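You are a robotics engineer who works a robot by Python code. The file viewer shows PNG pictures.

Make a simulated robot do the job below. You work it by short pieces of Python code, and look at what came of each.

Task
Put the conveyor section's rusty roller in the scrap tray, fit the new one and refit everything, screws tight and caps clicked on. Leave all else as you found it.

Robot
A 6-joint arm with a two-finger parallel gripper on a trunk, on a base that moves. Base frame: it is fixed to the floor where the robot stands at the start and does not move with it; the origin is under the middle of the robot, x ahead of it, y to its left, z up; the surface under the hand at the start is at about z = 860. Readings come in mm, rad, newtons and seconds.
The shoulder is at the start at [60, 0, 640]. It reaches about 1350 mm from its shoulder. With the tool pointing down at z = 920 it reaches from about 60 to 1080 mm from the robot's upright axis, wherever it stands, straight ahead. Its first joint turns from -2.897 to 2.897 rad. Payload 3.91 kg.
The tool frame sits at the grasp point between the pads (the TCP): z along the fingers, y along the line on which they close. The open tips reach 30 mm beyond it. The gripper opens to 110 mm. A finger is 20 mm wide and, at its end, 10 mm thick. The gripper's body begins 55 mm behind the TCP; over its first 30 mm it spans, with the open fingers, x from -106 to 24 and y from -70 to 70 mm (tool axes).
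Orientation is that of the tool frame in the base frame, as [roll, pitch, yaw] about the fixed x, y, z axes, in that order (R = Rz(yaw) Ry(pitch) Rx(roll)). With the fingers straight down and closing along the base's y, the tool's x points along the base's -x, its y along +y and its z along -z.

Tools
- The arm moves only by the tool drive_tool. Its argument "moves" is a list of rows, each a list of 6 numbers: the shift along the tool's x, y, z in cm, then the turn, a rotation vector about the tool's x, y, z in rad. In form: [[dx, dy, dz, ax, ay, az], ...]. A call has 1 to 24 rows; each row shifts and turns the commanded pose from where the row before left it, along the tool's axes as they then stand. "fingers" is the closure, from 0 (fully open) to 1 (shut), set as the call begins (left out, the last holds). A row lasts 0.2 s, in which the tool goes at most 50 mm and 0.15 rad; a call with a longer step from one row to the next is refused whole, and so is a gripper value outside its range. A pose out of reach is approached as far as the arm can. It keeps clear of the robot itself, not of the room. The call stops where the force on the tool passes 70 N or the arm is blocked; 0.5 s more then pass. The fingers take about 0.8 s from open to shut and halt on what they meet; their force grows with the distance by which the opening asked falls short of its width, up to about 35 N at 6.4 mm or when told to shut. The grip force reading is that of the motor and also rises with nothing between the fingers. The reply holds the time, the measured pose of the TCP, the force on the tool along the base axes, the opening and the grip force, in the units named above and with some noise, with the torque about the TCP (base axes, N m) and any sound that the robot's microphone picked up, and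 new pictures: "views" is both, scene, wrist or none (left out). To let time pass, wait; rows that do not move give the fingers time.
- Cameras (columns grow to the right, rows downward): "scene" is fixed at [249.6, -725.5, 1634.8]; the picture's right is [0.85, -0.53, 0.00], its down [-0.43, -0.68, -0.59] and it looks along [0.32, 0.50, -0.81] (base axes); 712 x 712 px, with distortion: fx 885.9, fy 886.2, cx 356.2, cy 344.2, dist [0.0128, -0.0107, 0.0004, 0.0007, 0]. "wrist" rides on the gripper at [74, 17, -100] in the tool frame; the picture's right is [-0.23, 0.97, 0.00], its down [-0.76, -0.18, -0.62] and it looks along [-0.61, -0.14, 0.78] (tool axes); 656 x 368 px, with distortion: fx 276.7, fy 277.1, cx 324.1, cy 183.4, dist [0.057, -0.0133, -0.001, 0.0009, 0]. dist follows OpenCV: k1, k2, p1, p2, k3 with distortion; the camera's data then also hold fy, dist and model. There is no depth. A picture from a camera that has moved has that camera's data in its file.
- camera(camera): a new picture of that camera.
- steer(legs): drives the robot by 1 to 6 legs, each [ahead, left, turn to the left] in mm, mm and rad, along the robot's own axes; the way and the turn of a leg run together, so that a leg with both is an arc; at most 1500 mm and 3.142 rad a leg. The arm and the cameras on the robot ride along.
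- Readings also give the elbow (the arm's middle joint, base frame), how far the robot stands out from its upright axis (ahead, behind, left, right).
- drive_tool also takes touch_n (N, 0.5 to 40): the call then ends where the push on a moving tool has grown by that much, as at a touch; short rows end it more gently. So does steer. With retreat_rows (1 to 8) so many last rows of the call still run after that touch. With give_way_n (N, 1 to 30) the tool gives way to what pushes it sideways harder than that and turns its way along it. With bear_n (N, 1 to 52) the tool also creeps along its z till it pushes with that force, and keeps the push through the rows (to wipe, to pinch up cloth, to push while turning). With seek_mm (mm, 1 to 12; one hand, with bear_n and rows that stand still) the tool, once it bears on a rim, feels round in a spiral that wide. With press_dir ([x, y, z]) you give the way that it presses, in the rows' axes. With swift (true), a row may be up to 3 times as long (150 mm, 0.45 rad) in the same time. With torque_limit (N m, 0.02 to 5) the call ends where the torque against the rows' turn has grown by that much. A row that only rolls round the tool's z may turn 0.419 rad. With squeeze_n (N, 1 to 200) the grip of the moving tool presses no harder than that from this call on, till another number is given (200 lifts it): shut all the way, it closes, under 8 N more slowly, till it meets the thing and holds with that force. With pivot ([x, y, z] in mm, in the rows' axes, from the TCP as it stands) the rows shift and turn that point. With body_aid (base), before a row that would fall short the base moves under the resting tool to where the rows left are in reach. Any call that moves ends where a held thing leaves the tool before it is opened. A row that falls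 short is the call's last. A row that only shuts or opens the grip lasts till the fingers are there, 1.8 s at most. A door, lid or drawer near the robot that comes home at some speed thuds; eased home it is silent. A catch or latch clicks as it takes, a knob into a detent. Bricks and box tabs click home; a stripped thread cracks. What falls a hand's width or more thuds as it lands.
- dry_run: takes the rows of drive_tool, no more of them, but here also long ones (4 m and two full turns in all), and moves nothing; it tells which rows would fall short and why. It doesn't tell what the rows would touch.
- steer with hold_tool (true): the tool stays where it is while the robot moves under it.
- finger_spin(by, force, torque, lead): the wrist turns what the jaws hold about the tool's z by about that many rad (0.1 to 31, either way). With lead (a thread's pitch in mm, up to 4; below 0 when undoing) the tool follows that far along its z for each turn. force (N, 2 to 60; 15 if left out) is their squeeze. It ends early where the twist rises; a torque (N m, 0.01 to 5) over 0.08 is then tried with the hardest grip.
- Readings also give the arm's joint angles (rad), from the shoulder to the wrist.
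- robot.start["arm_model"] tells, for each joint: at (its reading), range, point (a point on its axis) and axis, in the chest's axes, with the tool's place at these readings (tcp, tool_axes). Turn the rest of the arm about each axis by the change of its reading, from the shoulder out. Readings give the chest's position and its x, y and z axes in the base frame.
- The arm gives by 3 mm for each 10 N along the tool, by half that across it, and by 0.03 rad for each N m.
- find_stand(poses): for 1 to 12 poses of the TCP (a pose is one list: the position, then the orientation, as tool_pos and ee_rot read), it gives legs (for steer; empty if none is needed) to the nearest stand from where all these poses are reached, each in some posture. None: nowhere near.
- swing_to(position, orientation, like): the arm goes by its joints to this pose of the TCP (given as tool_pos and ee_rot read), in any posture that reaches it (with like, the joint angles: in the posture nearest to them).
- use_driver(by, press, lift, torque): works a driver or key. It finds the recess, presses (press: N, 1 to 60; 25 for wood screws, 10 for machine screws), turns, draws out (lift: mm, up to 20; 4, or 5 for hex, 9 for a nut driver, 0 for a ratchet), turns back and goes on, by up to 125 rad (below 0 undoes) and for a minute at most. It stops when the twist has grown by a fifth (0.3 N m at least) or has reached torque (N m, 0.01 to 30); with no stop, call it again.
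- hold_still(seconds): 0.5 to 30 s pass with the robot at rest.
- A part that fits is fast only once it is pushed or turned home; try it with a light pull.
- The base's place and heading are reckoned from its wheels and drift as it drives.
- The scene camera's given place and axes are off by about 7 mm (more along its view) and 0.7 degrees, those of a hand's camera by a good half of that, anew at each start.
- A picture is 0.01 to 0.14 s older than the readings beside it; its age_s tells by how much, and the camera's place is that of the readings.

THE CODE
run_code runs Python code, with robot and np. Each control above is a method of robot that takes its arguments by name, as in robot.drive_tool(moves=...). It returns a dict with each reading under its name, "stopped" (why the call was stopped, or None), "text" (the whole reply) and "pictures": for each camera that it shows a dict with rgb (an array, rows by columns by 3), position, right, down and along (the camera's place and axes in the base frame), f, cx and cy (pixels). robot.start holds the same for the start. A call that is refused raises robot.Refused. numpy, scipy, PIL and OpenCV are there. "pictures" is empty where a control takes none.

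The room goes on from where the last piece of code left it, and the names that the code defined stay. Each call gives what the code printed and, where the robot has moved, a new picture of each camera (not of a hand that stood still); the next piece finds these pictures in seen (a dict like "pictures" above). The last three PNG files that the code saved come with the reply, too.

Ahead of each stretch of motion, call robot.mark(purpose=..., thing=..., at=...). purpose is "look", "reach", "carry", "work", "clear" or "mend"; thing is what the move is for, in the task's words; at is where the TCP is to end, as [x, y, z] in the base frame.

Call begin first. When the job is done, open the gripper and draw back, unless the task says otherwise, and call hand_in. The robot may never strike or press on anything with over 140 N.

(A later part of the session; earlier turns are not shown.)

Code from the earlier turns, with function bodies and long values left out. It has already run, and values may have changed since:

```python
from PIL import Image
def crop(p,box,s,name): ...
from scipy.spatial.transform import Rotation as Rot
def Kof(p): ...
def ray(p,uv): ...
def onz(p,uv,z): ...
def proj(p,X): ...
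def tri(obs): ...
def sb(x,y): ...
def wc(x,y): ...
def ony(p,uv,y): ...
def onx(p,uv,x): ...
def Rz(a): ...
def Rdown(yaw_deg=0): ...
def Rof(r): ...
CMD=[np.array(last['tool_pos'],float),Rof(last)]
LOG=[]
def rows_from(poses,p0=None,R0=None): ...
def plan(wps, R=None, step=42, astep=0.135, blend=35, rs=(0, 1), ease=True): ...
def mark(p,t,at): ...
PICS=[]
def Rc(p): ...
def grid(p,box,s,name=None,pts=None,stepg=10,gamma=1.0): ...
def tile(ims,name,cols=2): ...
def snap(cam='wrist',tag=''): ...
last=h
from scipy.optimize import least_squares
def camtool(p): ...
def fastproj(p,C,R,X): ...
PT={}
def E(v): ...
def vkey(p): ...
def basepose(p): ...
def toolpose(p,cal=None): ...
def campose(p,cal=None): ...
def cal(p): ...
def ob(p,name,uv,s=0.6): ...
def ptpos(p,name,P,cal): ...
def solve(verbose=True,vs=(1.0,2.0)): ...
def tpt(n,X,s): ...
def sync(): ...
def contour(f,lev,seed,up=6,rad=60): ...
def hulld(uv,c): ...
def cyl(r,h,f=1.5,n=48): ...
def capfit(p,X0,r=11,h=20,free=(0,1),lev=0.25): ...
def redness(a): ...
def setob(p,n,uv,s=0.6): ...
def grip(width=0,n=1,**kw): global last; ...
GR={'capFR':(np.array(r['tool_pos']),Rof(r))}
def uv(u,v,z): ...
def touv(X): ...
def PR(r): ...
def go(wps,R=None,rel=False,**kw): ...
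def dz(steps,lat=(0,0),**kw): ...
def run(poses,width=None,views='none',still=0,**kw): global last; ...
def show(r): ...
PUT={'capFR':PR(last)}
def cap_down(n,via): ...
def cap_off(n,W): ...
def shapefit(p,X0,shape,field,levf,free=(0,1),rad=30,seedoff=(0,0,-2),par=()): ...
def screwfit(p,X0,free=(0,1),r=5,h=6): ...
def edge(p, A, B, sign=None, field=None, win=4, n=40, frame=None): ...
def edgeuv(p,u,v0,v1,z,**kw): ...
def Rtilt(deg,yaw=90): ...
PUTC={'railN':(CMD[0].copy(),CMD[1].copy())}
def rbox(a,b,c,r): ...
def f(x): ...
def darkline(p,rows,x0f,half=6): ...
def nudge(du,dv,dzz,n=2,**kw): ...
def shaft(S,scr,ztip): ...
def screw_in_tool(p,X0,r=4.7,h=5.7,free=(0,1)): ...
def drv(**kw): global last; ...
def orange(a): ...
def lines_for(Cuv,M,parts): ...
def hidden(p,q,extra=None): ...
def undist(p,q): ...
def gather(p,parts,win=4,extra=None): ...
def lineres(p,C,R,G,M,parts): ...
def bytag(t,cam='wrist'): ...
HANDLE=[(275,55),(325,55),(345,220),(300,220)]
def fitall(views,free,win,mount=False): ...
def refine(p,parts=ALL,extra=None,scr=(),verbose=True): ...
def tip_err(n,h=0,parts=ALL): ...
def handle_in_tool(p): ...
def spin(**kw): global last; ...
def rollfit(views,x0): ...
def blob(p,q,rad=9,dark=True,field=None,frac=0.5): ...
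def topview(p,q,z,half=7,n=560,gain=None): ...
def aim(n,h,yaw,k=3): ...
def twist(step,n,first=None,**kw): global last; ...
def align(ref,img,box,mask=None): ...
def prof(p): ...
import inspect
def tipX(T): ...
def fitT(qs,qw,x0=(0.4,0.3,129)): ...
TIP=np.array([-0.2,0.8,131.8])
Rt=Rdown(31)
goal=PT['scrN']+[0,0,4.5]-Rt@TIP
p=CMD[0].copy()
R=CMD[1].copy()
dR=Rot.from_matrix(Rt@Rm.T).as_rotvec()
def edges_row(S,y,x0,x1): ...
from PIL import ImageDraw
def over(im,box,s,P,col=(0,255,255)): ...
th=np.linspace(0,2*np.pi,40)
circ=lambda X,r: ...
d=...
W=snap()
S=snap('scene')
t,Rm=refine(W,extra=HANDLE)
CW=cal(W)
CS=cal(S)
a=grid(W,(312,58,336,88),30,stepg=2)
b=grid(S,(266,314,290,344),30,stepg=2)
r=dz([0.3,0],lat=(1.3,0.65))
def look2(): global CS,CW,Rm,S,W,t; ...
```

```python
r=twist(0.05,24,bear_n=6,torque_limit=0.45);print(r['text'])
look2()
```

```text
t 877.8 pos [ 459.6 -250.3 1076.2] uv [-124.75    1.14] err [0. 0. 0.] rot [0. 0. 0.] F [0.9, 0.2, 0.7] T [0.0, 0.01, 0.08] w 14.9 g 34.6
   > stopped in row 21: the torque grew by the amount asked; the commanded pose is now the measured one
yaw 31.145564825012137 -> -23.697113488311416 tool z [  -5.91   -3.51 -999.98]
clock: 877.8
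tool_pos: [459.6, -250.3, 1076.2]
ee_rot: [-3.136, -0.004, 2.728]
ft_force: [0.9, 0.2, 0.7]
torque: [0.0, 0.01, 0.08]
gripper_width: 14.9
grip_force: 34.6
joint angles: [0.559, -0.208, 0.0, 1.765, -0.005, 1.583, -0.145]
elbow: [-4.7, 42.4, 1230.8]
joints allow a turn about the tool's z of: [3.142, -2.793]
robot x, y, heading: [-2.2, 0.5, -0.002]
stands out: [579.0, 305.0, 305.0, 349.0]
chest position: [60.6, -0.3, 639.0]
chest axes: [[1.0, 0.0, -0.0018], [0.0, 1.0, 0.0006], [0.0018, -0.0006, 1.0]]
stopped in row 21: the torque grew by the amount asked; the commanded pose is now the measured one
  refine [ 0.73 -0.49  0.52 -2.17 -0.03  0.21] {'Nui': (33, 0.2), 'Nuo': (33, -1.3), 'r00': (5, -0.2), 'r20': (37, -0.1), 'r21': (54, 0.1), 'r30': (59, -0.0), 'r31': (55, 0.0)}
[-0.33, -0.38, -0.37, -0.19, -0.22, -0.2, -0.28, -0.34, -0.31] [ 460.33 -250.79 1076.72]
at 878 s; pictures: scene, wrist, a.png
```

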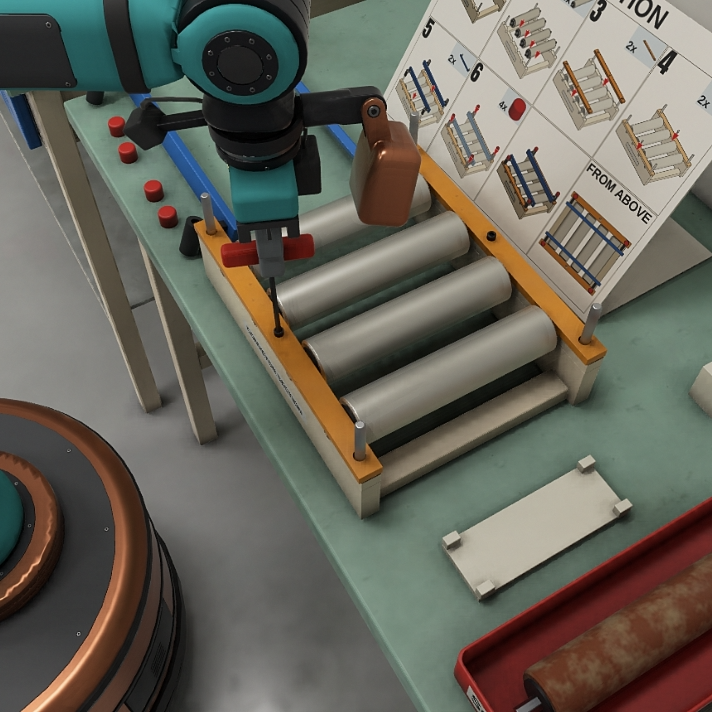

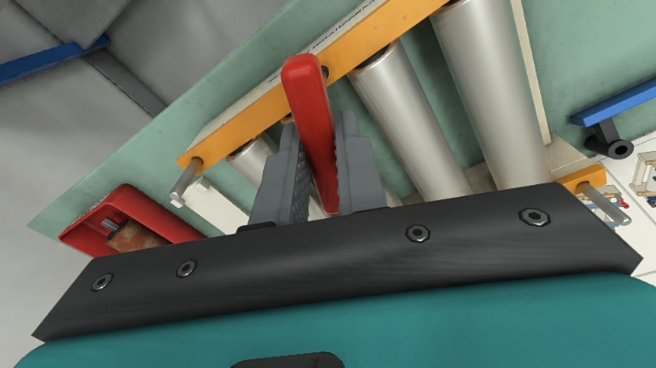

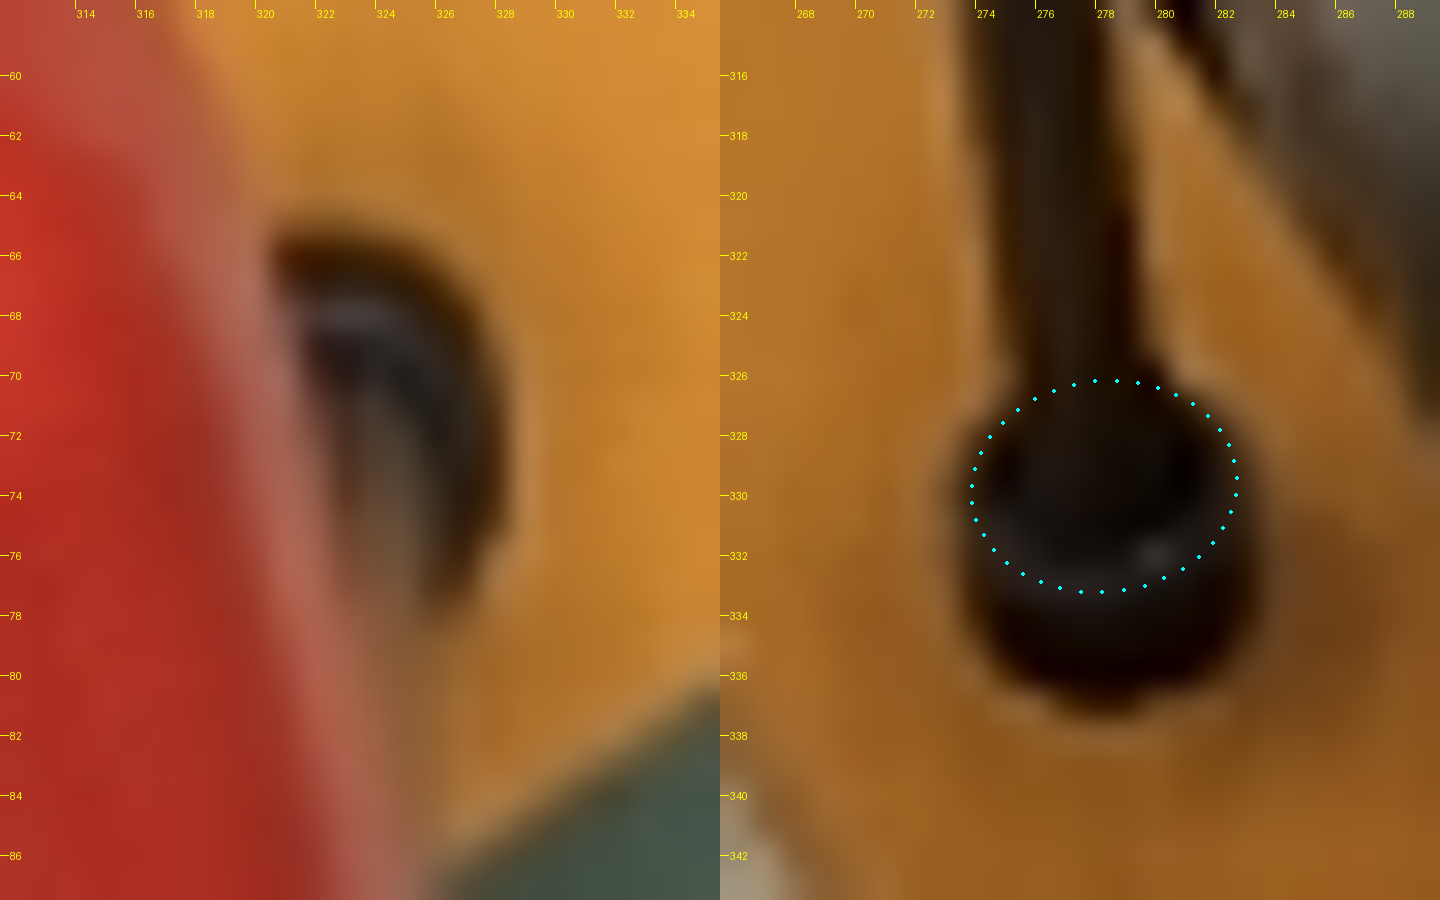

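```python
for r in LOG[-22:]:
    R_=Rof(r);print(r['clock'],r['tool_pos'],round(float(np.degrees(np.arctan2(-R_[1,0],-R_[0,0]))),1),r['ft_force'],r['torque'],r['gripper_width'],(r['stopped'] or '')[:60])
```

```text
764.8 [460.0, -249.6, 973.5] -64.7 [-0.2, 0.3, 0.0] [0.0, 0.0, 0.01] 15.5 it turns too hard, or the strokes slip, at about 0.17 N m
765.7 [460.5, -247.3, 986.8] -64.7 [0.1, 0.1, 0.1] [-0.05, 0.02, -0.01] 19.6 
771.5 [819.3, -504.2, 1015.1] 87.8 [-0.2, -0.7, 0.7] [0.04, -0.02, 0.0] 35.7 
772.5 [818.8, -504.1, 982.8] 87.8 [-0.2, 0.1, -0.5] [0.0, 0.0, 0.05] 31.8 
773.1 [819.1, -504.6, 984.0] 88.4 [0.5, 0.2, 0.6] [0.01, -0.01, -0.01] 15.0 
775.9 [818.9, -505.7, 1042.0] 87.9 [0.0, 0.1, 0.2] [-0.01, -0.03, 0.01] 15.0 
778.2 [711.1, -263.7, 1085.8] 87.9 [0.7, -0.4, -1.0] [0.01, -0.01, -0.02] 15.0 
779.2 [707.2, -257.8, 1078.6] 87.9 [-0.5, 0.0, -0.7] [0.01, 0.04, -0.01] 15.0 
779.9 [709.1, -258.6, 1072.6] 87.9 [-0.4, 0.1, 0.3] [0.02, 0.01, 0.0] 15.0 
842.6 [712.9, -260.3, 1072.9] 32.1 [-1.0, 0.0, 0.6] [-0.04, 0.02, 0.01] 14.9 the bit has found no recess
843.7 [707.2, -258.1, 1085.2] 32.9 [-0.8, -0.1, -0.4] [-0.06, 0.01, 0.02] 14.9 
844.9 [710.5, -259.2, 1072.6] 29.9 [0.0, 0.7, -1.0] [0.01, 0.03, 0.03] 14.9 
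846.6 [708.7, -256.2, 1072.5] 29.8 [-0.2, -1.9, 1.1] [-0.25, 0.0, -0.01] 14.9 stopped in row 6: the force on the tool changed by as much a
854.1 [710.2, -260.8, 1068.6] -21.8 [-0.1, -0.7, -1.9] [0.01, 0.03, 0.07] 15.0 stopped in row 20: the torque grew by the amount asked; the 
857.7 [709.4, -261.2, 1068.9] -37.0 [-0.4, -2.9, 8.0] [0.03, 0.11, 0.6] 15.0 
861.5 [710.5, -262.7, 1068.8] -65.4 [-3.3, -2.1, 10.4] [-0.06, -0.02, 0.93] 16.1 
863.2 [710.4, -262.5, 1068.8] -62.7 [0.4, -0.9, -29.5] [0.04, -0.08, 0.27] 15.3 
867.2 [461.9, -240.6, 1080.6] 31.1 [0.0, 0.6, 1.0] [-0.03, -0.03, 0.03] 14.8 
868.3 [459.3, -251.8, 1083.5] 31.1 [-0.1, -0.4, -0.7] [-0.01, -0.01, -0.02] 14.8 
870.0 [457.1, -253.0, 1079.5] 31.1 [-0.6, -0.6, 1.1] [0.01, 0.06, 0.0] 14.8 stopped in row 6: the force on the tool changed by as much a
870.5 [460.1, -251.5, 1081.6] 31.1 [0.2, -0.3, -0.7] [0.02, 0.03, 0.01] 14.8 
877.8 [459.6, -250.3, 1076.2] -23.7 [0.9, 0.2, 0.7] [0.0, 0.01, 0.08] 14.9 stopped in row 21: the torque grew by the amount asked; the
at 878 s; pictures: none, as the robot has not moved
```

```python
for i,r in enumerate(LOG):
    tx=r['text']
    if any(k in tx for k in ('turned','rolled','twist','recess','crack')):
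        print(i,r['clock'],r['tool_pos'],r['torque'],r['gripper_width'],' | '.join(l for l in tx.split('\n') if not any(l.startswith(k) for k in ('clock','tool_pos','ee_rot','ft_force','torque:','gripper_w','grip_f','joint','elbow','robot x','stands','chest'))))
```

```text
54 165.2 [709.0, -255.4, 1075.9] [-0.01, -0.02, 0.01] 15.1 mean force: [0.01, 0.02, 2.66] | turned: 0.0 | stopped: the bit has found no recess
57 222.4 [708.4, -259.8, 1076.9] [0.01, -0.02, -0.03] 15.1 turned: -10.036
61 279.6 [460.0, -251.7, 1071.4] [0.0, -0.02, -0.03] 15.1 turned: -5.969
69 344.1 [708.7, -261.1, 981.3] [0.03, -0.01, 0.03] 8.6 fingers rolled: -13.265 | strokes: 5 | stopped: it has come off its thread and is still held
83 431.0 [459.0, -251.0, 979.9] [0.03, 0.01, 0.01] 17.0 mean force: [0.05, -0.04, 0.13] | fingers rolled: -16.232 | strokes: 6
85 447.1 [459.4, -251.3, 981.1] [-0.02, 0.02, 0.0] 8.6 fingers rolled: -3.142 | strokes: 2 | stopped: it has come off its thread and is still held
119 582.2 [710.1, -259.5, 974.0] [0.01, 0.0, 0.02] 15.5 mean force: [-0.29, 0.12, -0.36] | fingers rolled: 23.387 | strokes: 8
120 628.4 [709.2, -259.6, 973.8] [0.0, 0.03, 0.01] 15.6 mean force: [-0.14, -0.23, -0.39] | fingers rolled: 8.238 | strokes: 6 | stopped: it turns too hard, or the strokes slip, at about 0.15 N m
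131 716.7 [460.5, -251.7, 975.0] [-0.03, 0.01, 0.0] 15.2 mean force: [-0.04, 0.04, 0.21] | fingers rolled: 23.562 | strokes: 8
132 764.8 [460.0, -249.6, 973.5] [0.0, 0.0, 0.01] 15.5 mean force: [-0.15, 0.14, 0.19] | fingers rolled: 7.697 | strokes: 6 | stopped: it turns too hard, or the strokes slip, at about 0.17 N m
141 842.6 [712.9, -260.3, 1072.9] [-0.04, 0.02, 0.01] 14.9 mean force: [-0.05, 0.06, 3.56] | turned: 0.0 | stopped: the bit has found no recess
at 878 s; pictures: none, as the robot has not moved
```

```python
r=twist(0.033,24,bear_n=8,torque_limit=0.85);print(r['text'])
look2()
```

```text
t 884.1 pos [ 458.9 -252.2 1075.1] uv [-125.39   -0.78] err [0. 0. 0.] rot [0. 0. 0.] F [0.7, -2.1, 0.6] T [0.05, -0.03, 0.32] w 15.1 g 34.8
   > stopped in row 24: the torque grew by the amount asked; the commanded pose is now the measured one
yaw -23.697113488311416 -> -66.03869454847924 tool z [  -2.67    2.09 -999.99]
clock: 884.1
tool_pos: [458.9, -252.2, 1075.1]
ee_rot: [-3.14, -0.003, 1.989]
ft_force: [0.7, -2.1, 0.6]
torque: [0.05, -0.03, 0.32]
gripper_width: 15.1
grip_force: 34.8
joint angles: [0.564, -0.206, 0.0, 1.765, 0.0, 1.583, 0.59]
elbow: [-3.9, 42.2, 1231.4]
joints allow a turn about the tool's z of: [2.269, -3.491]
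robot x, y, heading: [-2.2, 0.5, -0.002]
stands out: [531.0, 305.0, 305.0, 378.0]
chest position: [60.7, -0.3, 639.0]
chest axes: [[1.0, 0.0001, -0.0019], [-0.0001, 1.0, 0.0007], [0.0019, -0.0007, 1.0]]
stopped in row 24: the torque grew by the amount asked; the commanded pose is now the measured one
  refine [ 0.78  0.11  1.59 -3.22 -3.17 -2.58] {'Nui': (13, 0.2), 'Nuo': (7, -0.3), 'Fui': (26, 0.1), 'Fuo': (20, -0.1), 'r01': (38, -0.2), 'r10': (44, -0.0), 'r11': (60, 0.2), 'r20': (60, -0.1), 'r21': (42, 0.1), 'r30': (5, -0.3)}
[0.17, 0.22, 0.13, 0.09, 0.04, 0.11, 0.09, 0.21, 0.2] [ 459.68 -252.09 1076.69]
at 884 s; pictures: scene, wrist, a.png
```

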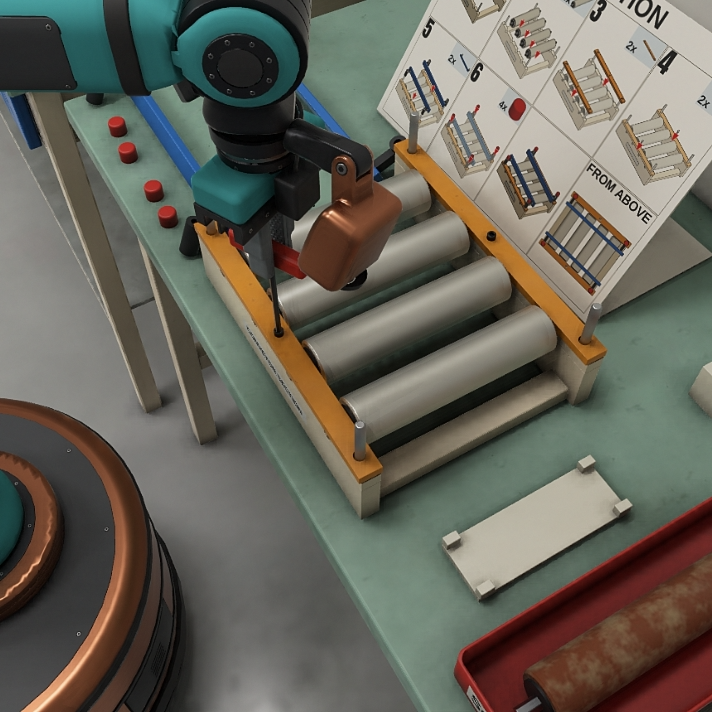

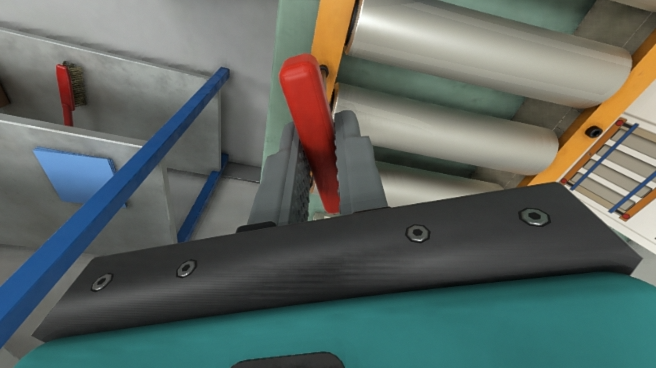

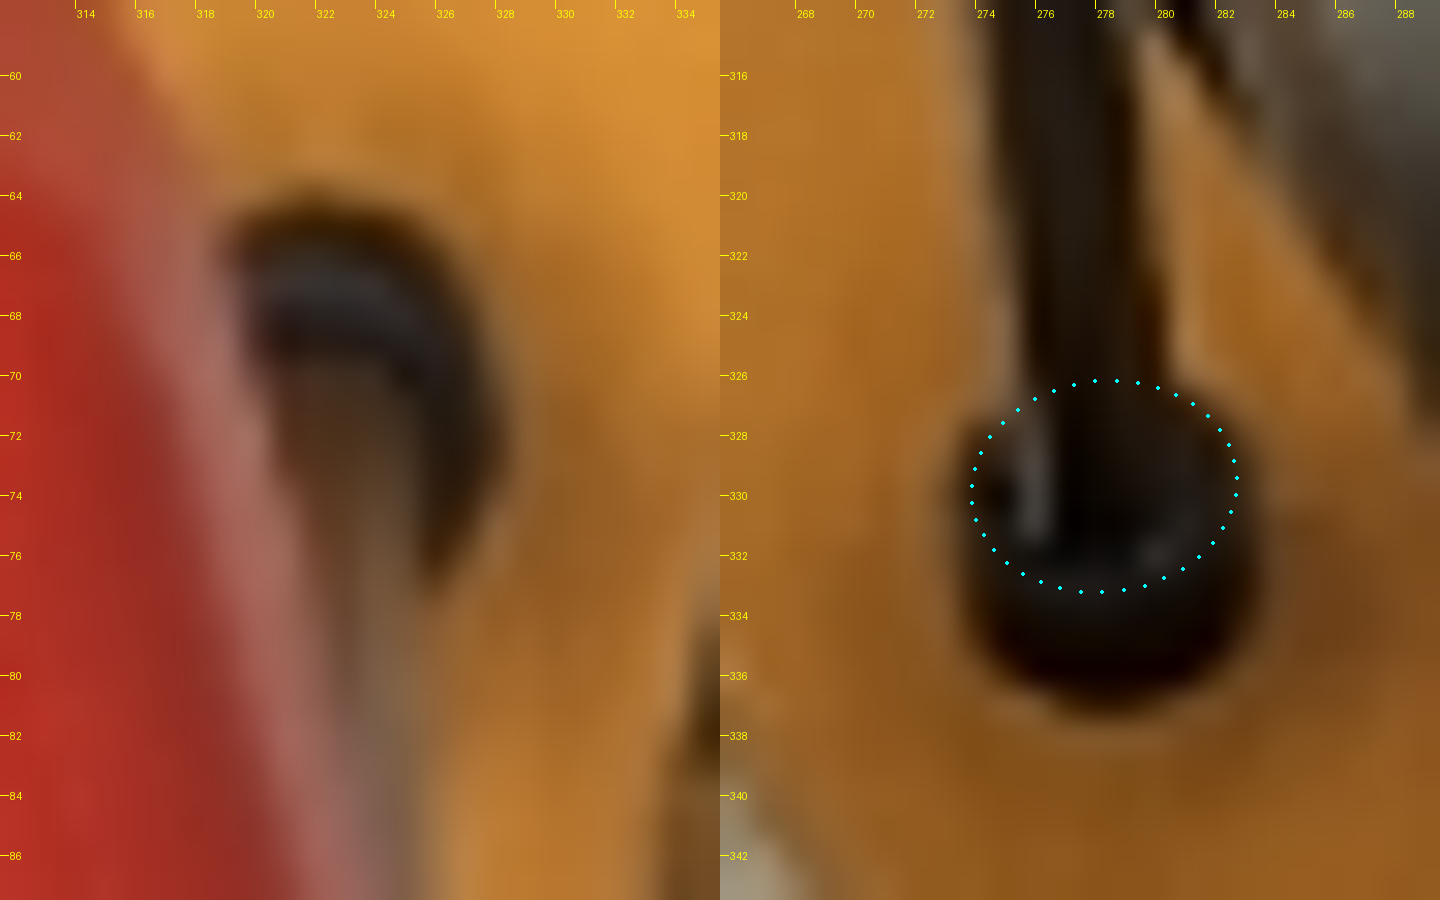

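```python
mark('clear','hex key out of near screw',np.array(last['tool_pos'])+[0,0,15])
r=twist(-0.03,2);print(r['torque'],r['ft_force'])
```

```text
t 884.9 pos [ 459.7 -252.  1076.8] uv [-124.59   -0.55] err [0. 0. 0.] rot [0. 0. 0.] F [0.7, -0.5, -1.9] T [-0.12, 0.0, -0.01] w 14.9 g 34.9
yaw -66.03869454847924 -> -63.40308869087747 tool z [   3.66   -5.99 -999.98]
[-0.12, 0.0, -0.01] [0.7, -0.5, -1.9]
at 885 s; pictures: scene, wrist
```

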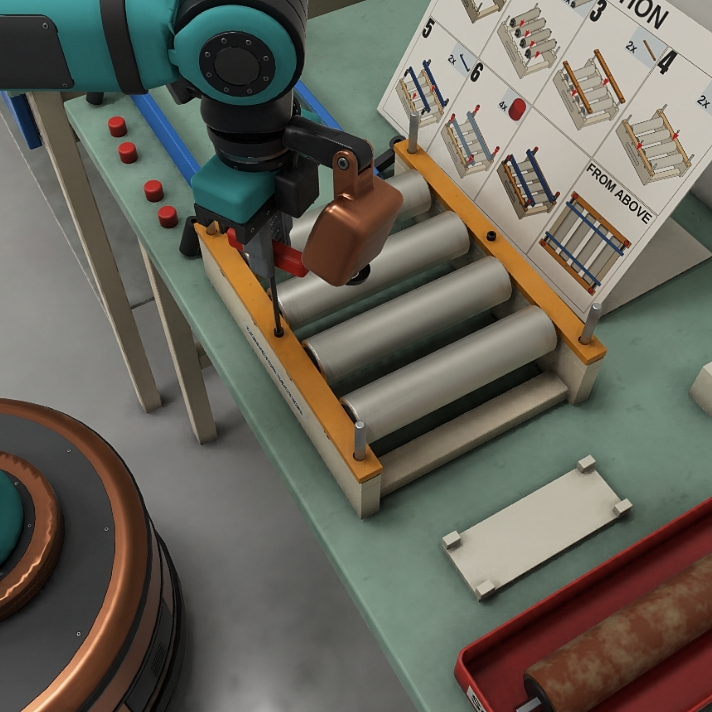

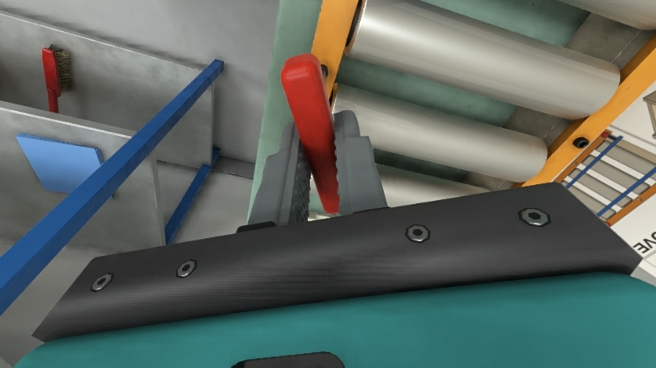

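```python
r=dz([4,5,5],touch_n=10)
if not r['stopped']:
    mark('carry','hex key',(820.5,-503.8,991))
    r=go([(466,-256,1135),(600,-350,1160),(730,-440,1155),(815,-500,1125),(820.5,-503.8,1090),(820.5,-503.8,1054)],Rdown(88),astep=0.14)
    W=snap(tag='key back hover');S=snap('scene',tag='key back hover')
```

```text
t 886.1 pos [ 458.6 -251.2 1090. ] uv [-125.72    0.21] err [-1.1  0.8 -0.8] rot [2.2 0.  0. ] F [0.7, 0.2, -0.3] T [-0.02, -0.01, 0.0] w 14.9 g 35.1
t 890.7 pos [ 821.  -500.2 1051. ] uv [ 245.27 -235.8 ] err [ 0.5  3.6 -3. ] rot [ 5.4 11.4  3.7] F [-0.3, -0.9, 0.0] T [-0.02, 0.01, 0.01] w 14.8 g 34.6
at 891 s; pictures: scene, wrist
```

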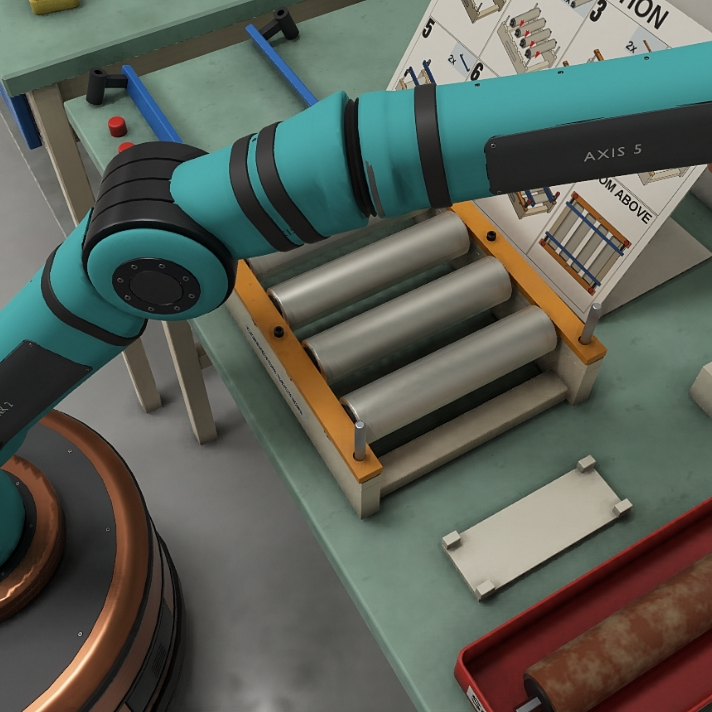

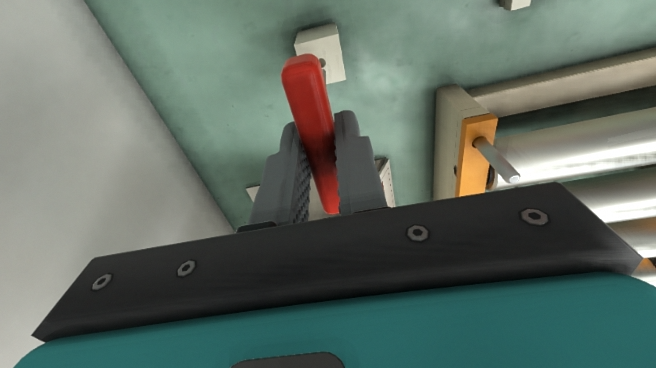

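```python
CW=cal(W);t,Rm=toolpose(W);print(t,Rm[:,2]*1000)
box=(304,48,344,88)
a=grid(W,box,22,stepg=2)
over(a,box[:2],22,[proj(CW,X) for X in circ(np.array([820,-503.8,908]),3.8)])
over(a,box[:2],22,[proj(CW,X) for X in circ(tipX(TIP),2.2)],(255,255,0))
a.save('a.png')
print(tipX(TIP))
```

```text
[ 821.  -500.2 1051. ] [ -11.43    5.36 -999.92]
[ 818.7  -499.27  919.22]
at 891 s; pictures: a.png
```

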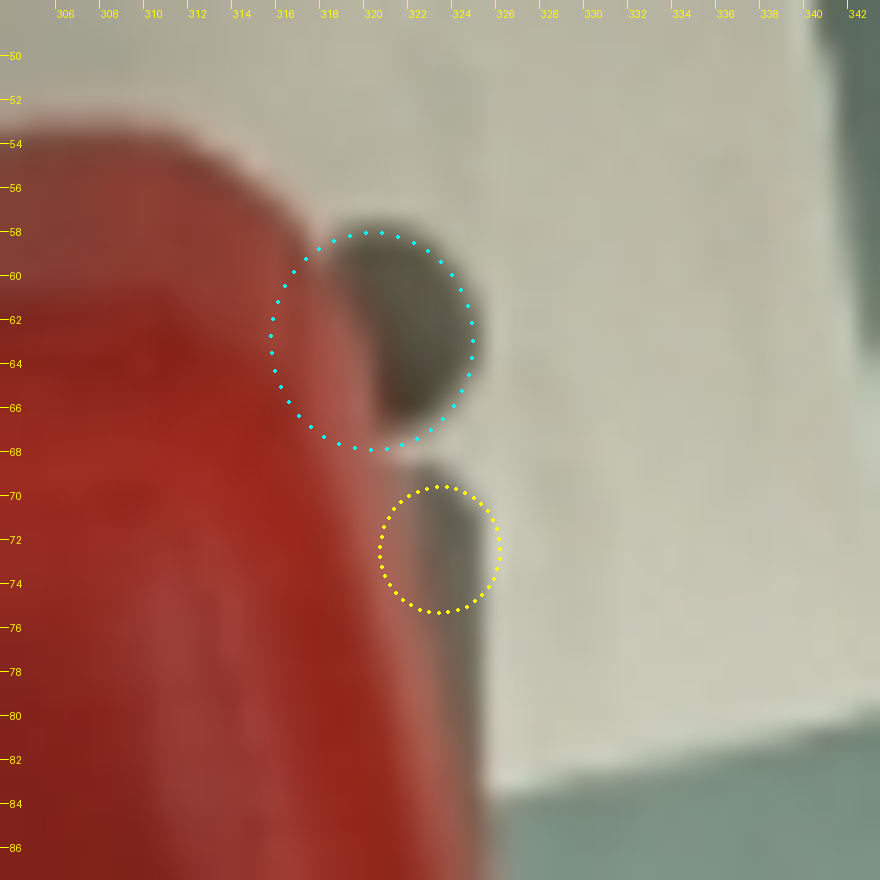

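```python
H=onz(CW,(320.7,62.5),908) if 'uv' not in inspect.signature(onz).parameters else None
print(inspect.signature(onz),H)
s=least_squares(lambda x:proj(CW,tipX((x[0],x[1],132.5)))-np.array([322.6,71.3]),[0,0]);TIP=np.array([*s.x,132.5]);print(TIP)
Rt=Rdown(88);goal=np.array([H[0],H[1],908+3])-Rt@TIP;d=goal-t;dR=Rot.from_matrix(Rt@Rm.T).as_rotvec();print(d,dR)
p=CMD[0].copy();R=CMD[1].copy()
r=run([(p+d*np.array([f,f,g]),E(dR*f)@R) for f,g in ((.6,.3),(1,.7),(1,1))])
W=snap();CW=cal(W);t,Rm=toolpose(W)
box=(304,48,344,88)
a=grid(W,box,22,stepg=2)
over(a,box[:2],22,[proj(CW,X) for X in circ(H,3.8)])
over(a,box[:2],22,[proj(CW,X) for X in circ(tipX(TIP),2.2)],(255,255,0))
a.save('a.png');print(tipX(TIP),Rm[:,2]*1000)
```

```text
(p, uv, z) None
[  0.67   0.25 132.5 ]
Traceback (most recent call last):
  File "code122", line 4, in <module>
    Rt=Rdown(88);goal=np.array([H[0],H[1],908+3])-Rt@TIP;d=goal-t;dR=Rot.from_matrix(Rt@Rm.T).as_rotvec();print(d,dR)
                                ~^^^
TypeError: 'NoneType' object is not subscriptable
at 891 s; pictures: none, as the robot has not moved
```

```python
H=onz(CW,(320.7,62.5),908);print(H)
Rt=Rdown(88);goal=np.array([H[0],H[1],908+4])-Rt@TIP;d=goal-t;dR=Rot.from_matrix(Rt@Rm.T).as_rotvec();print(d,dR)
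p=CMD[0].copy();R=CMD[1].copy()
r=run([(p+d*np.array([f,f,g]),E(dR*f)@R) for f,g in ((.6,.3),(1,.7),(1,1))])
W=snap();CW=cal(W);t,Rm=toolpose(W)
box=(304,48,344,88)
a=grid(W,box,22,stepg=2)
over(a,box[:2],22,[proj(CW,X) for X in circ(H,3.8)])
over(a,box[:2],22,[proj(CW,X) for X in circ(tipX(TIP),2.2)],(255,255,0))
a.save('a.png');print(tipX(TIP),Rm[:,2]*1000)
```

```text
[ 819.66 -504.17  908.  ]
[-1.07 -3.31 -6.5 ] [-0.01 -0.01 -0.  ]
t 891.8 pos [ 820.3 -504.3 1045.6] uv [ 244.72 -239.92] err [ 0.87  2.81 -1.9 ] rot [6.1 3.8 7.5] F [-0.4, 0.1, -0.7] T [-0.01, -0.01, 0.01] w 14.8 g 35.3
[ 821.04 -504.86  913.1 ] [   7.62    0.76 -999.97]
at 892 s; pictures: scene, wrist, a.png
```

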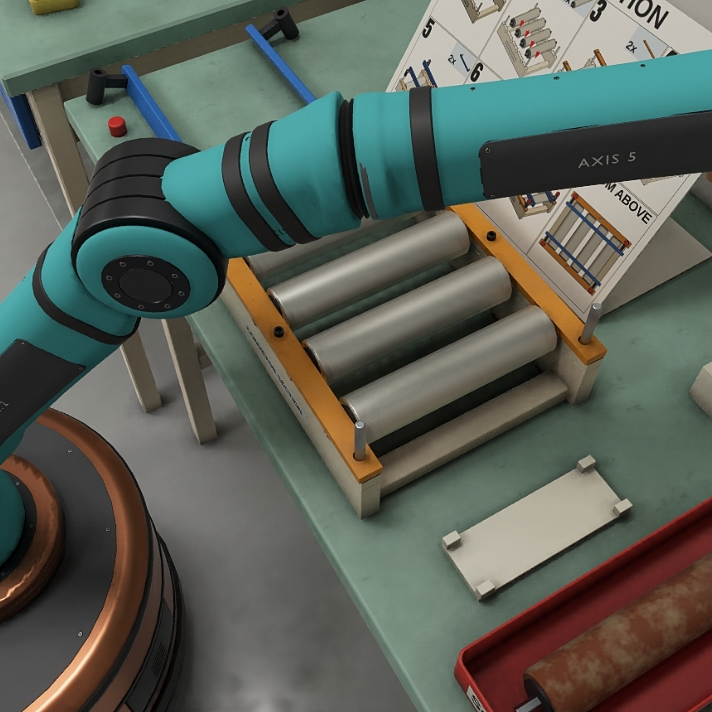

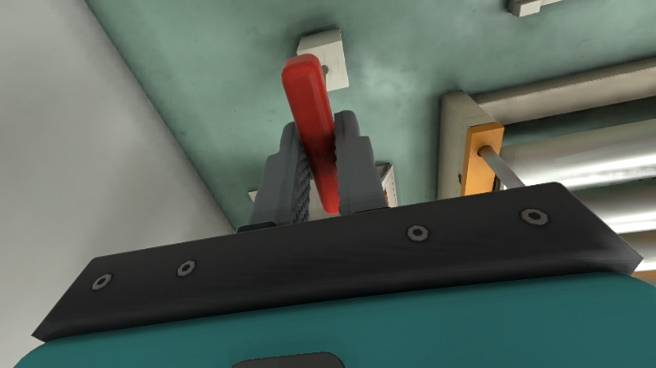

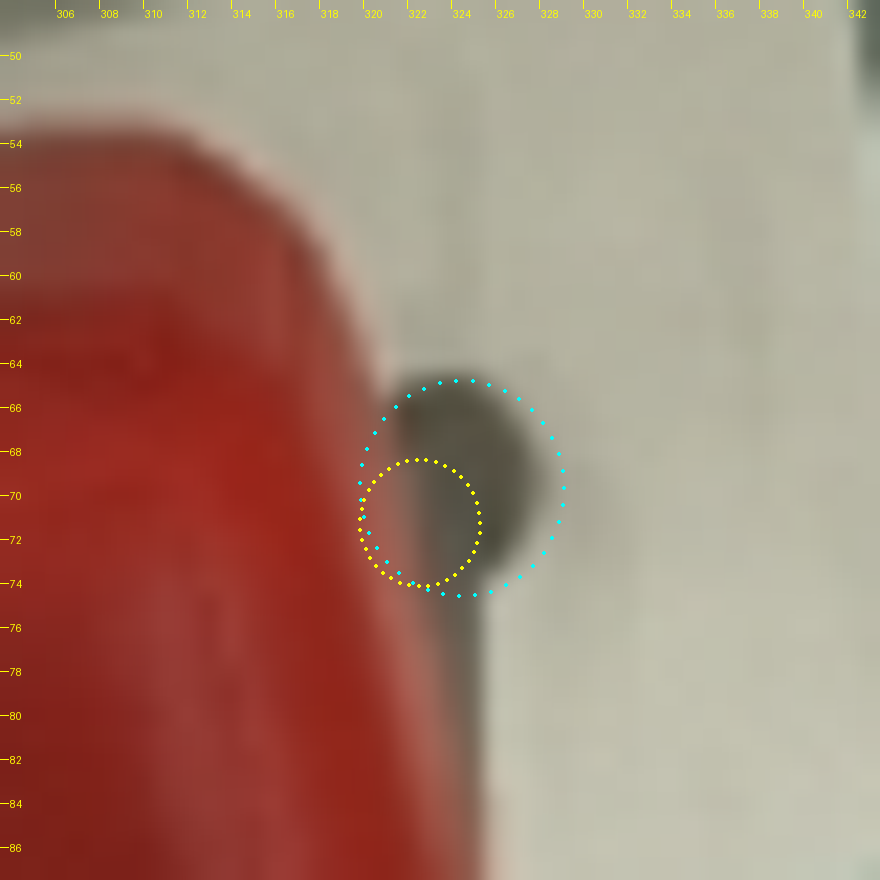

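```python
r=dz([-3,-3,-3]+[-5]*8+[-2]*6,lat=(-0.4,0),touch_n=4)
W=snap(tag='key in');grid(W,(240,0,420,220),4,'a.png',stepg=20)
```

```text
t 893.9 pos [ 819.6 -506.  1022.5] uv [ 244.08 -241.64] err [0.57 1.11 0.  ] rot [17.2  5.4  8.5] F [-1.4, 3.6, 0.3] T [0.35, 0.14, 0.0] w 14.8 g 35.3
   > stopped in row 8: the force on the tool changed by as much as was asked; the commanded pose now lies on the row's line, as far along as the tool got
at 894 s; pictures: scene, wrist, a.png
```

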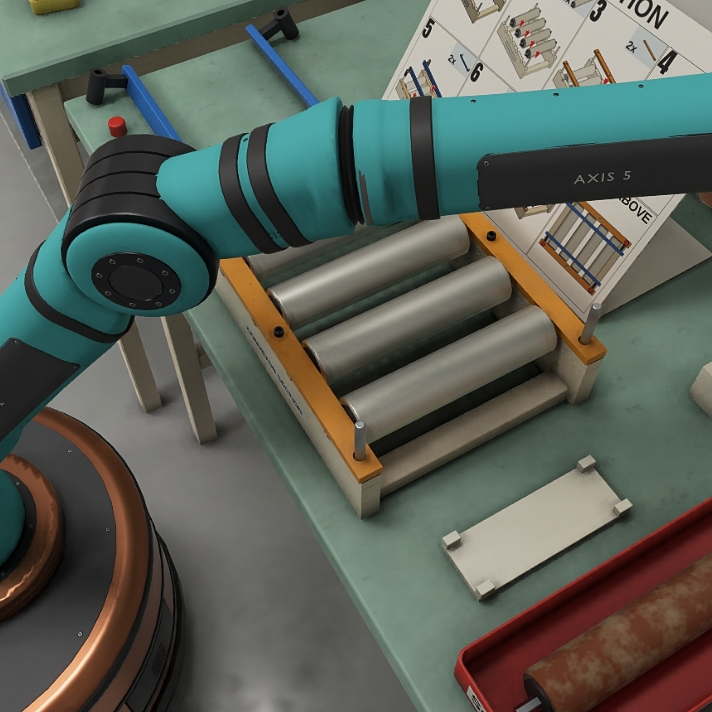

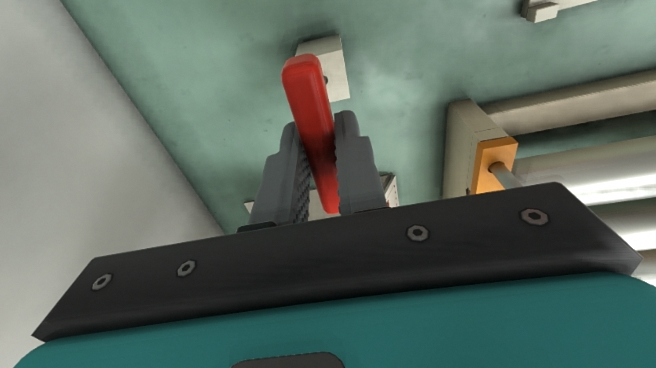

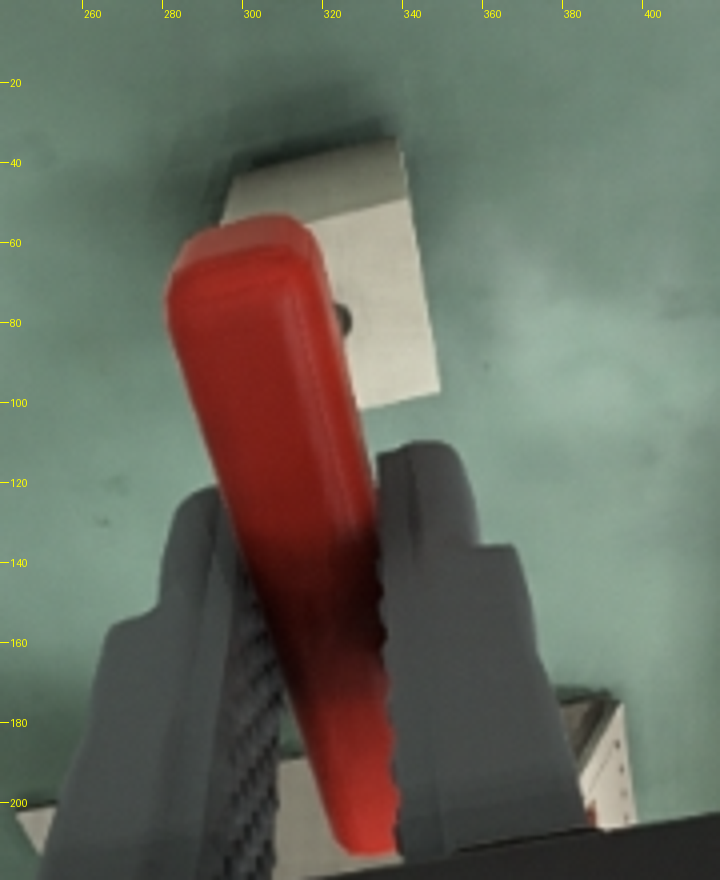

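```python
r=dz([0,-4,-5,-5,-5,-5,-3]+[-2]*5,lat=(-0.8,2.3),touch_n=6)
```

```text
t 896.8 pos [ 818.8 -502.5  991.4] uv [ 243.16 -238.17] err [0.57 2.31 0.  ] rot [2.2 5.9 7.4] F [0.0, -1.3, 0.2] T [0.0, -0.03, 0.0] w 14.8 g 34.9
   > stopped in row 12: the force on the tool changed by as much as was asked; the commanded pose now lies on the row's line, as far along as the tool got
at 897 s; pictures: scene, wrist
```

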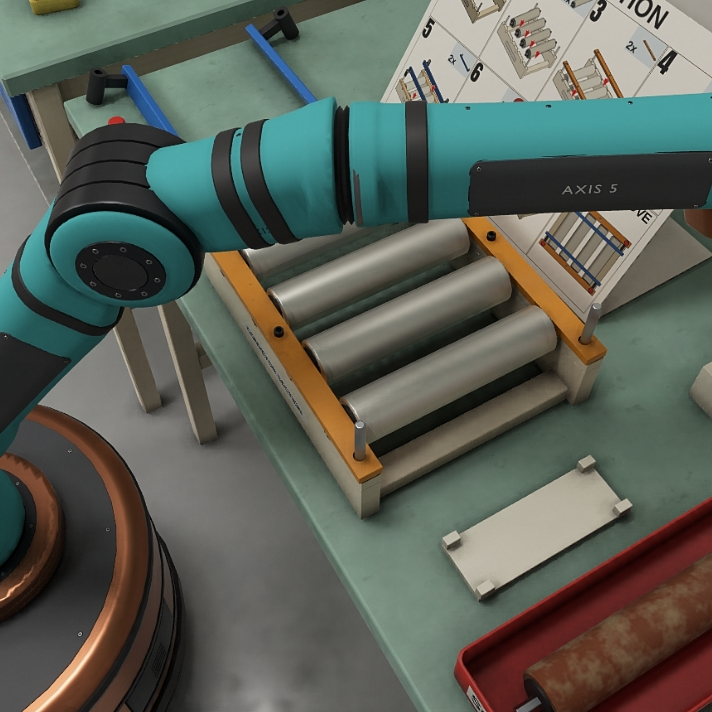

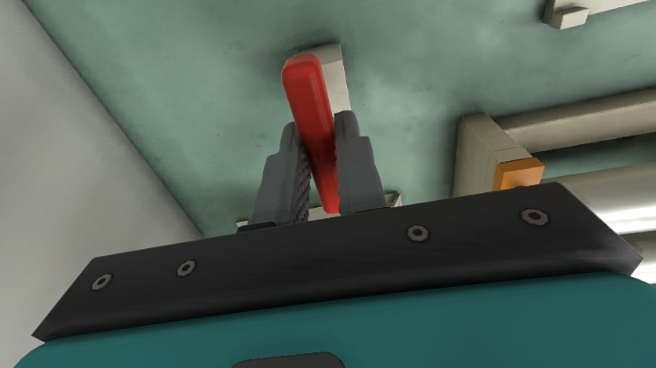

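```python
print([(p['id'],p['cam'],p['tag'],np.round(p['tp'],1).tolist(),p['w']) for p in PICS if 'rail' in p['tag']])
print(PUT,PUTC.keys(),GR)
ims=[Image.fromarray(p['rgb']) for p in PICS if 'railF' in p['tag'] and p['cam']=='wrist']
tile(ims,'a.png',2)
ims=[Image.fromarray(p['rgb']) for p in PICS if 'railN' in p['tag'] and p['cam']=='wrist']
tile(ims,'b.png',2)
grid(PICS[204],(60,0,420,260),3.5,'c.png',stepg=20)
```

```text
[(29, 'wrist', 'railN around', [502.9, -255.3, 988.9], 29.8), (30, 'wrist', 'railN gripped', [504.3, -255.9, 990.1], 11.6), (31, 'scene', 'railN gripped', [504.3, -255.9, 990.1], 11.6), (32, 'wrist', 'railN up', [505.7, -254.8, 1034.4], 11.5), (33, 'scene', 'railN up', [505.7, -254.8, 1034.4], 11.5), (34, 'wrist', 'railN free', [502.9, -254.0, 1057.1], 11.5), (35, 'scene', 'railN free', [502.9, -254.0, 1057.1], 11.5), (38, 'wrist', 'railN touch', [518.8, 113.2, 896.7], 11.5), (39, 'scene', 'railN touch', [518.8, 113.2, 896.7], 11.5), (40, 'wrist', 'railN put', [518.3, 113.2, 896.6], 24.4), (41, 'scene', 'railN put', [518.3, 113.2, 896.6], 24.4), (44, 'wrist', 'railF around', [661.3, -259.7, 988.1], 28.2), (45, 'wrist', 'railF gripped', [662.2, -259.4, 990.1], 11.5), (46, 'scene', 'railF gripped', [662.2, -259.4, 990.1], 11.5), (47, 'wrist', 'railF up', [663.5, -258.8, 1035.9], 11.4), (48, 'scene', 'railF up', [663.5, -258.8, 1035.9], 11.4), (49, 'wrist', 'railF free', [664.3, -258.4, 1057.6], 11.4), (50, 'scene', 'railF free', [664.3, -258.4, 1057.6], 11.4), (53, 'wrist', 'railF touch', [695.5, 108.7, 896.3], 11.6), (54, 'scene', 'railF touch', [695.5, 108.7, 896.3], 11.6), (55, 'wrist', 'railF put', [696.0, 108.2, 896.0], 24.0), (56, 'scene', 'railF put', [696.0, 108.2, 896.0], 24.0)]
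{'capFR': (array([468.9, 202.6, 891.7]), array([[-1.  ,  0.04, -0.01],
       [ 0.04,  1.  , -0.  ],
       [ 0.01, -0.  , -1.  ]])), 'capFL': (array([461.8, 149.1, 893. ]), array([[-1.  ,  0.03,  0.  ],
       [ 0.03,  1.  , -0.  ],
       [-0.  , -0.  , -1.  ]])), 'capNR': (array([459.9,  69.9, 891.6]), array([[-1.  ,  0.03,  0.  ],
       [ 0.03,  1.  , -0.  ],
       [-0.  , -0.  , -1.  ]])), 'capNL': (array([457.6,  20.9, 892.2]), array([[-1.  ,  0.03, -0.  ],
       [ 0.03,  1.  , -0.  ],
       [ 0.  , -0.  , -1.  ]])), 'railN': (array([518.8, 113.2, 896.7]), array([[-0.04, -0.96, -0.26],
       [-1.  ,  0.04,  0.01],
       [ 0.  ,  0.26, -0.97]])), 'railF': (array([695.5, 108.7, 896.3]), array([[-0.04, -0.97,  0.26],
       [-1.  ,  0.04, -0.01],
       [ 0.  , -0.26, -0.97]])), 'key': (array([ 820.2, -505.2,  983.4]), array([[-0.04, -1.  ,  0.  ],
       [-1.  ,  0.04,  0.  ],
       [-0.  , -0.  , -1.  ]])), 'stripF': (array([637.9, 108.5, 890.2]), array([[-0.04, -1.  ,  0.  ],
       [-1.  ,  0.04, -0.  ],
       [ 0.  , -0.  , -1.  ]])), 'stripN': (array([576.8, 112. , 891.2]), array([[-0.04, -1.  ,  0.  ],
       [-1.  ,  0.04, -0.  ],
       [ 0.  , -0.  , -1.  ]])), 'rusty': (array([ 584.9, -646.8,  905.4]), array([[-1.  ,  0.04,  0.  ],
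       [ 0.04,  1.  , -0.  ],
       [-0.  , -0.  , -1.  ]]))} dict_keys(['railN', 'railF', 'stripF', 'stripN']) {'capFR': (array([ 702.9, -414.5, 1017.6]), array([[-1.  ,  0.03, -0.  ],
       [ 0.03,  1.  , -0.  ],
       [ 0.  , -0.  , -1.  ]])), 'capFL': (array([ 716.3, -105.6, 1018.9]), array([[-1.  ,  0.03,  0.  ],
       [ 0.03,  1.  , -0.  ],
       [-0.  , -0.  , -1.  ]])), 'capNR': (array([ 453.2, -406.1, 1016.9]), array([[-1.  ,  0.03,  0.  ],
       [ 0.03,  1.  ,  0.  ],
       [-0.  ,  0.  , -1.  ]])), 'capNL': (array([ 465.3,  -97.1, 1018.8]), array([[-1.  ,  0.03,  0.  ],
       [ 0.03,  1.  ,  0.  ],
       [ 0.  ,  0.  , -1.  ]])), 'railN': (array([ 504.3, -255.9,  990.1]), array([[-0.03, -1.  , -0.  ],
       [-1.  ,  0.03, -0.  ],
       [ 0.  ,  0.  , -1.  ]])), 'railF': (array([ 662.2, -259.4,  990.1]), array([[-0.04, -1.  ,  0.  ],
       [-1.  ,  0.04, -0.01],
       [ 0.  , -0.  , -1.  ]])), 'key': (array([ 817.3, -502.6,  983.3]), array([[-0.04, -1.  ,  0.  ],
       [-1.  ,  0.04, -0.  ],
       [ 0.  , -0.  , -1.  ]])), 'stripF': (array([ 709. , -260.3,  963.2]), array([[-0.04, -1.  ,  0.01],
       [-1.  ,  0.04, -0.  ],
       [-0.  , -0.01, -1.  ]])), 'stripN': (array([ 460.2, -252.2,  964.3]), array([[-0.04, -1.  ,  0.  ],
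       [-1.  ,  0.04,  0.  ],
       [-0.  , -0.  , -1.  ]])), 'rusty': (array([ 583.6, -292. ,  942.6]), array([[-1.  ,  0.03, -0.  ],
       [ 0.03,  1.  , -0.  ],
       [ 0.  , -0.  , -1.  ]])), 'new': (array([ 574.6, -520.2,  909.1]), array([[-1.  ,  0.04,  0.  ],
       [ 0.04,  1.  , -0.  ],
       [-0.  , -0.  , -1.  ]])), 'key2': (array([ 819.1, -504.6,  984. ]), array([[-0.03, -1.  , -0.  ],
       [-1.  ,  0.03,  0.  ],
       [-0.  ,  0.  , -1.  ]]))}
at 897 s; pictures: a.png, b.png, c.png
```

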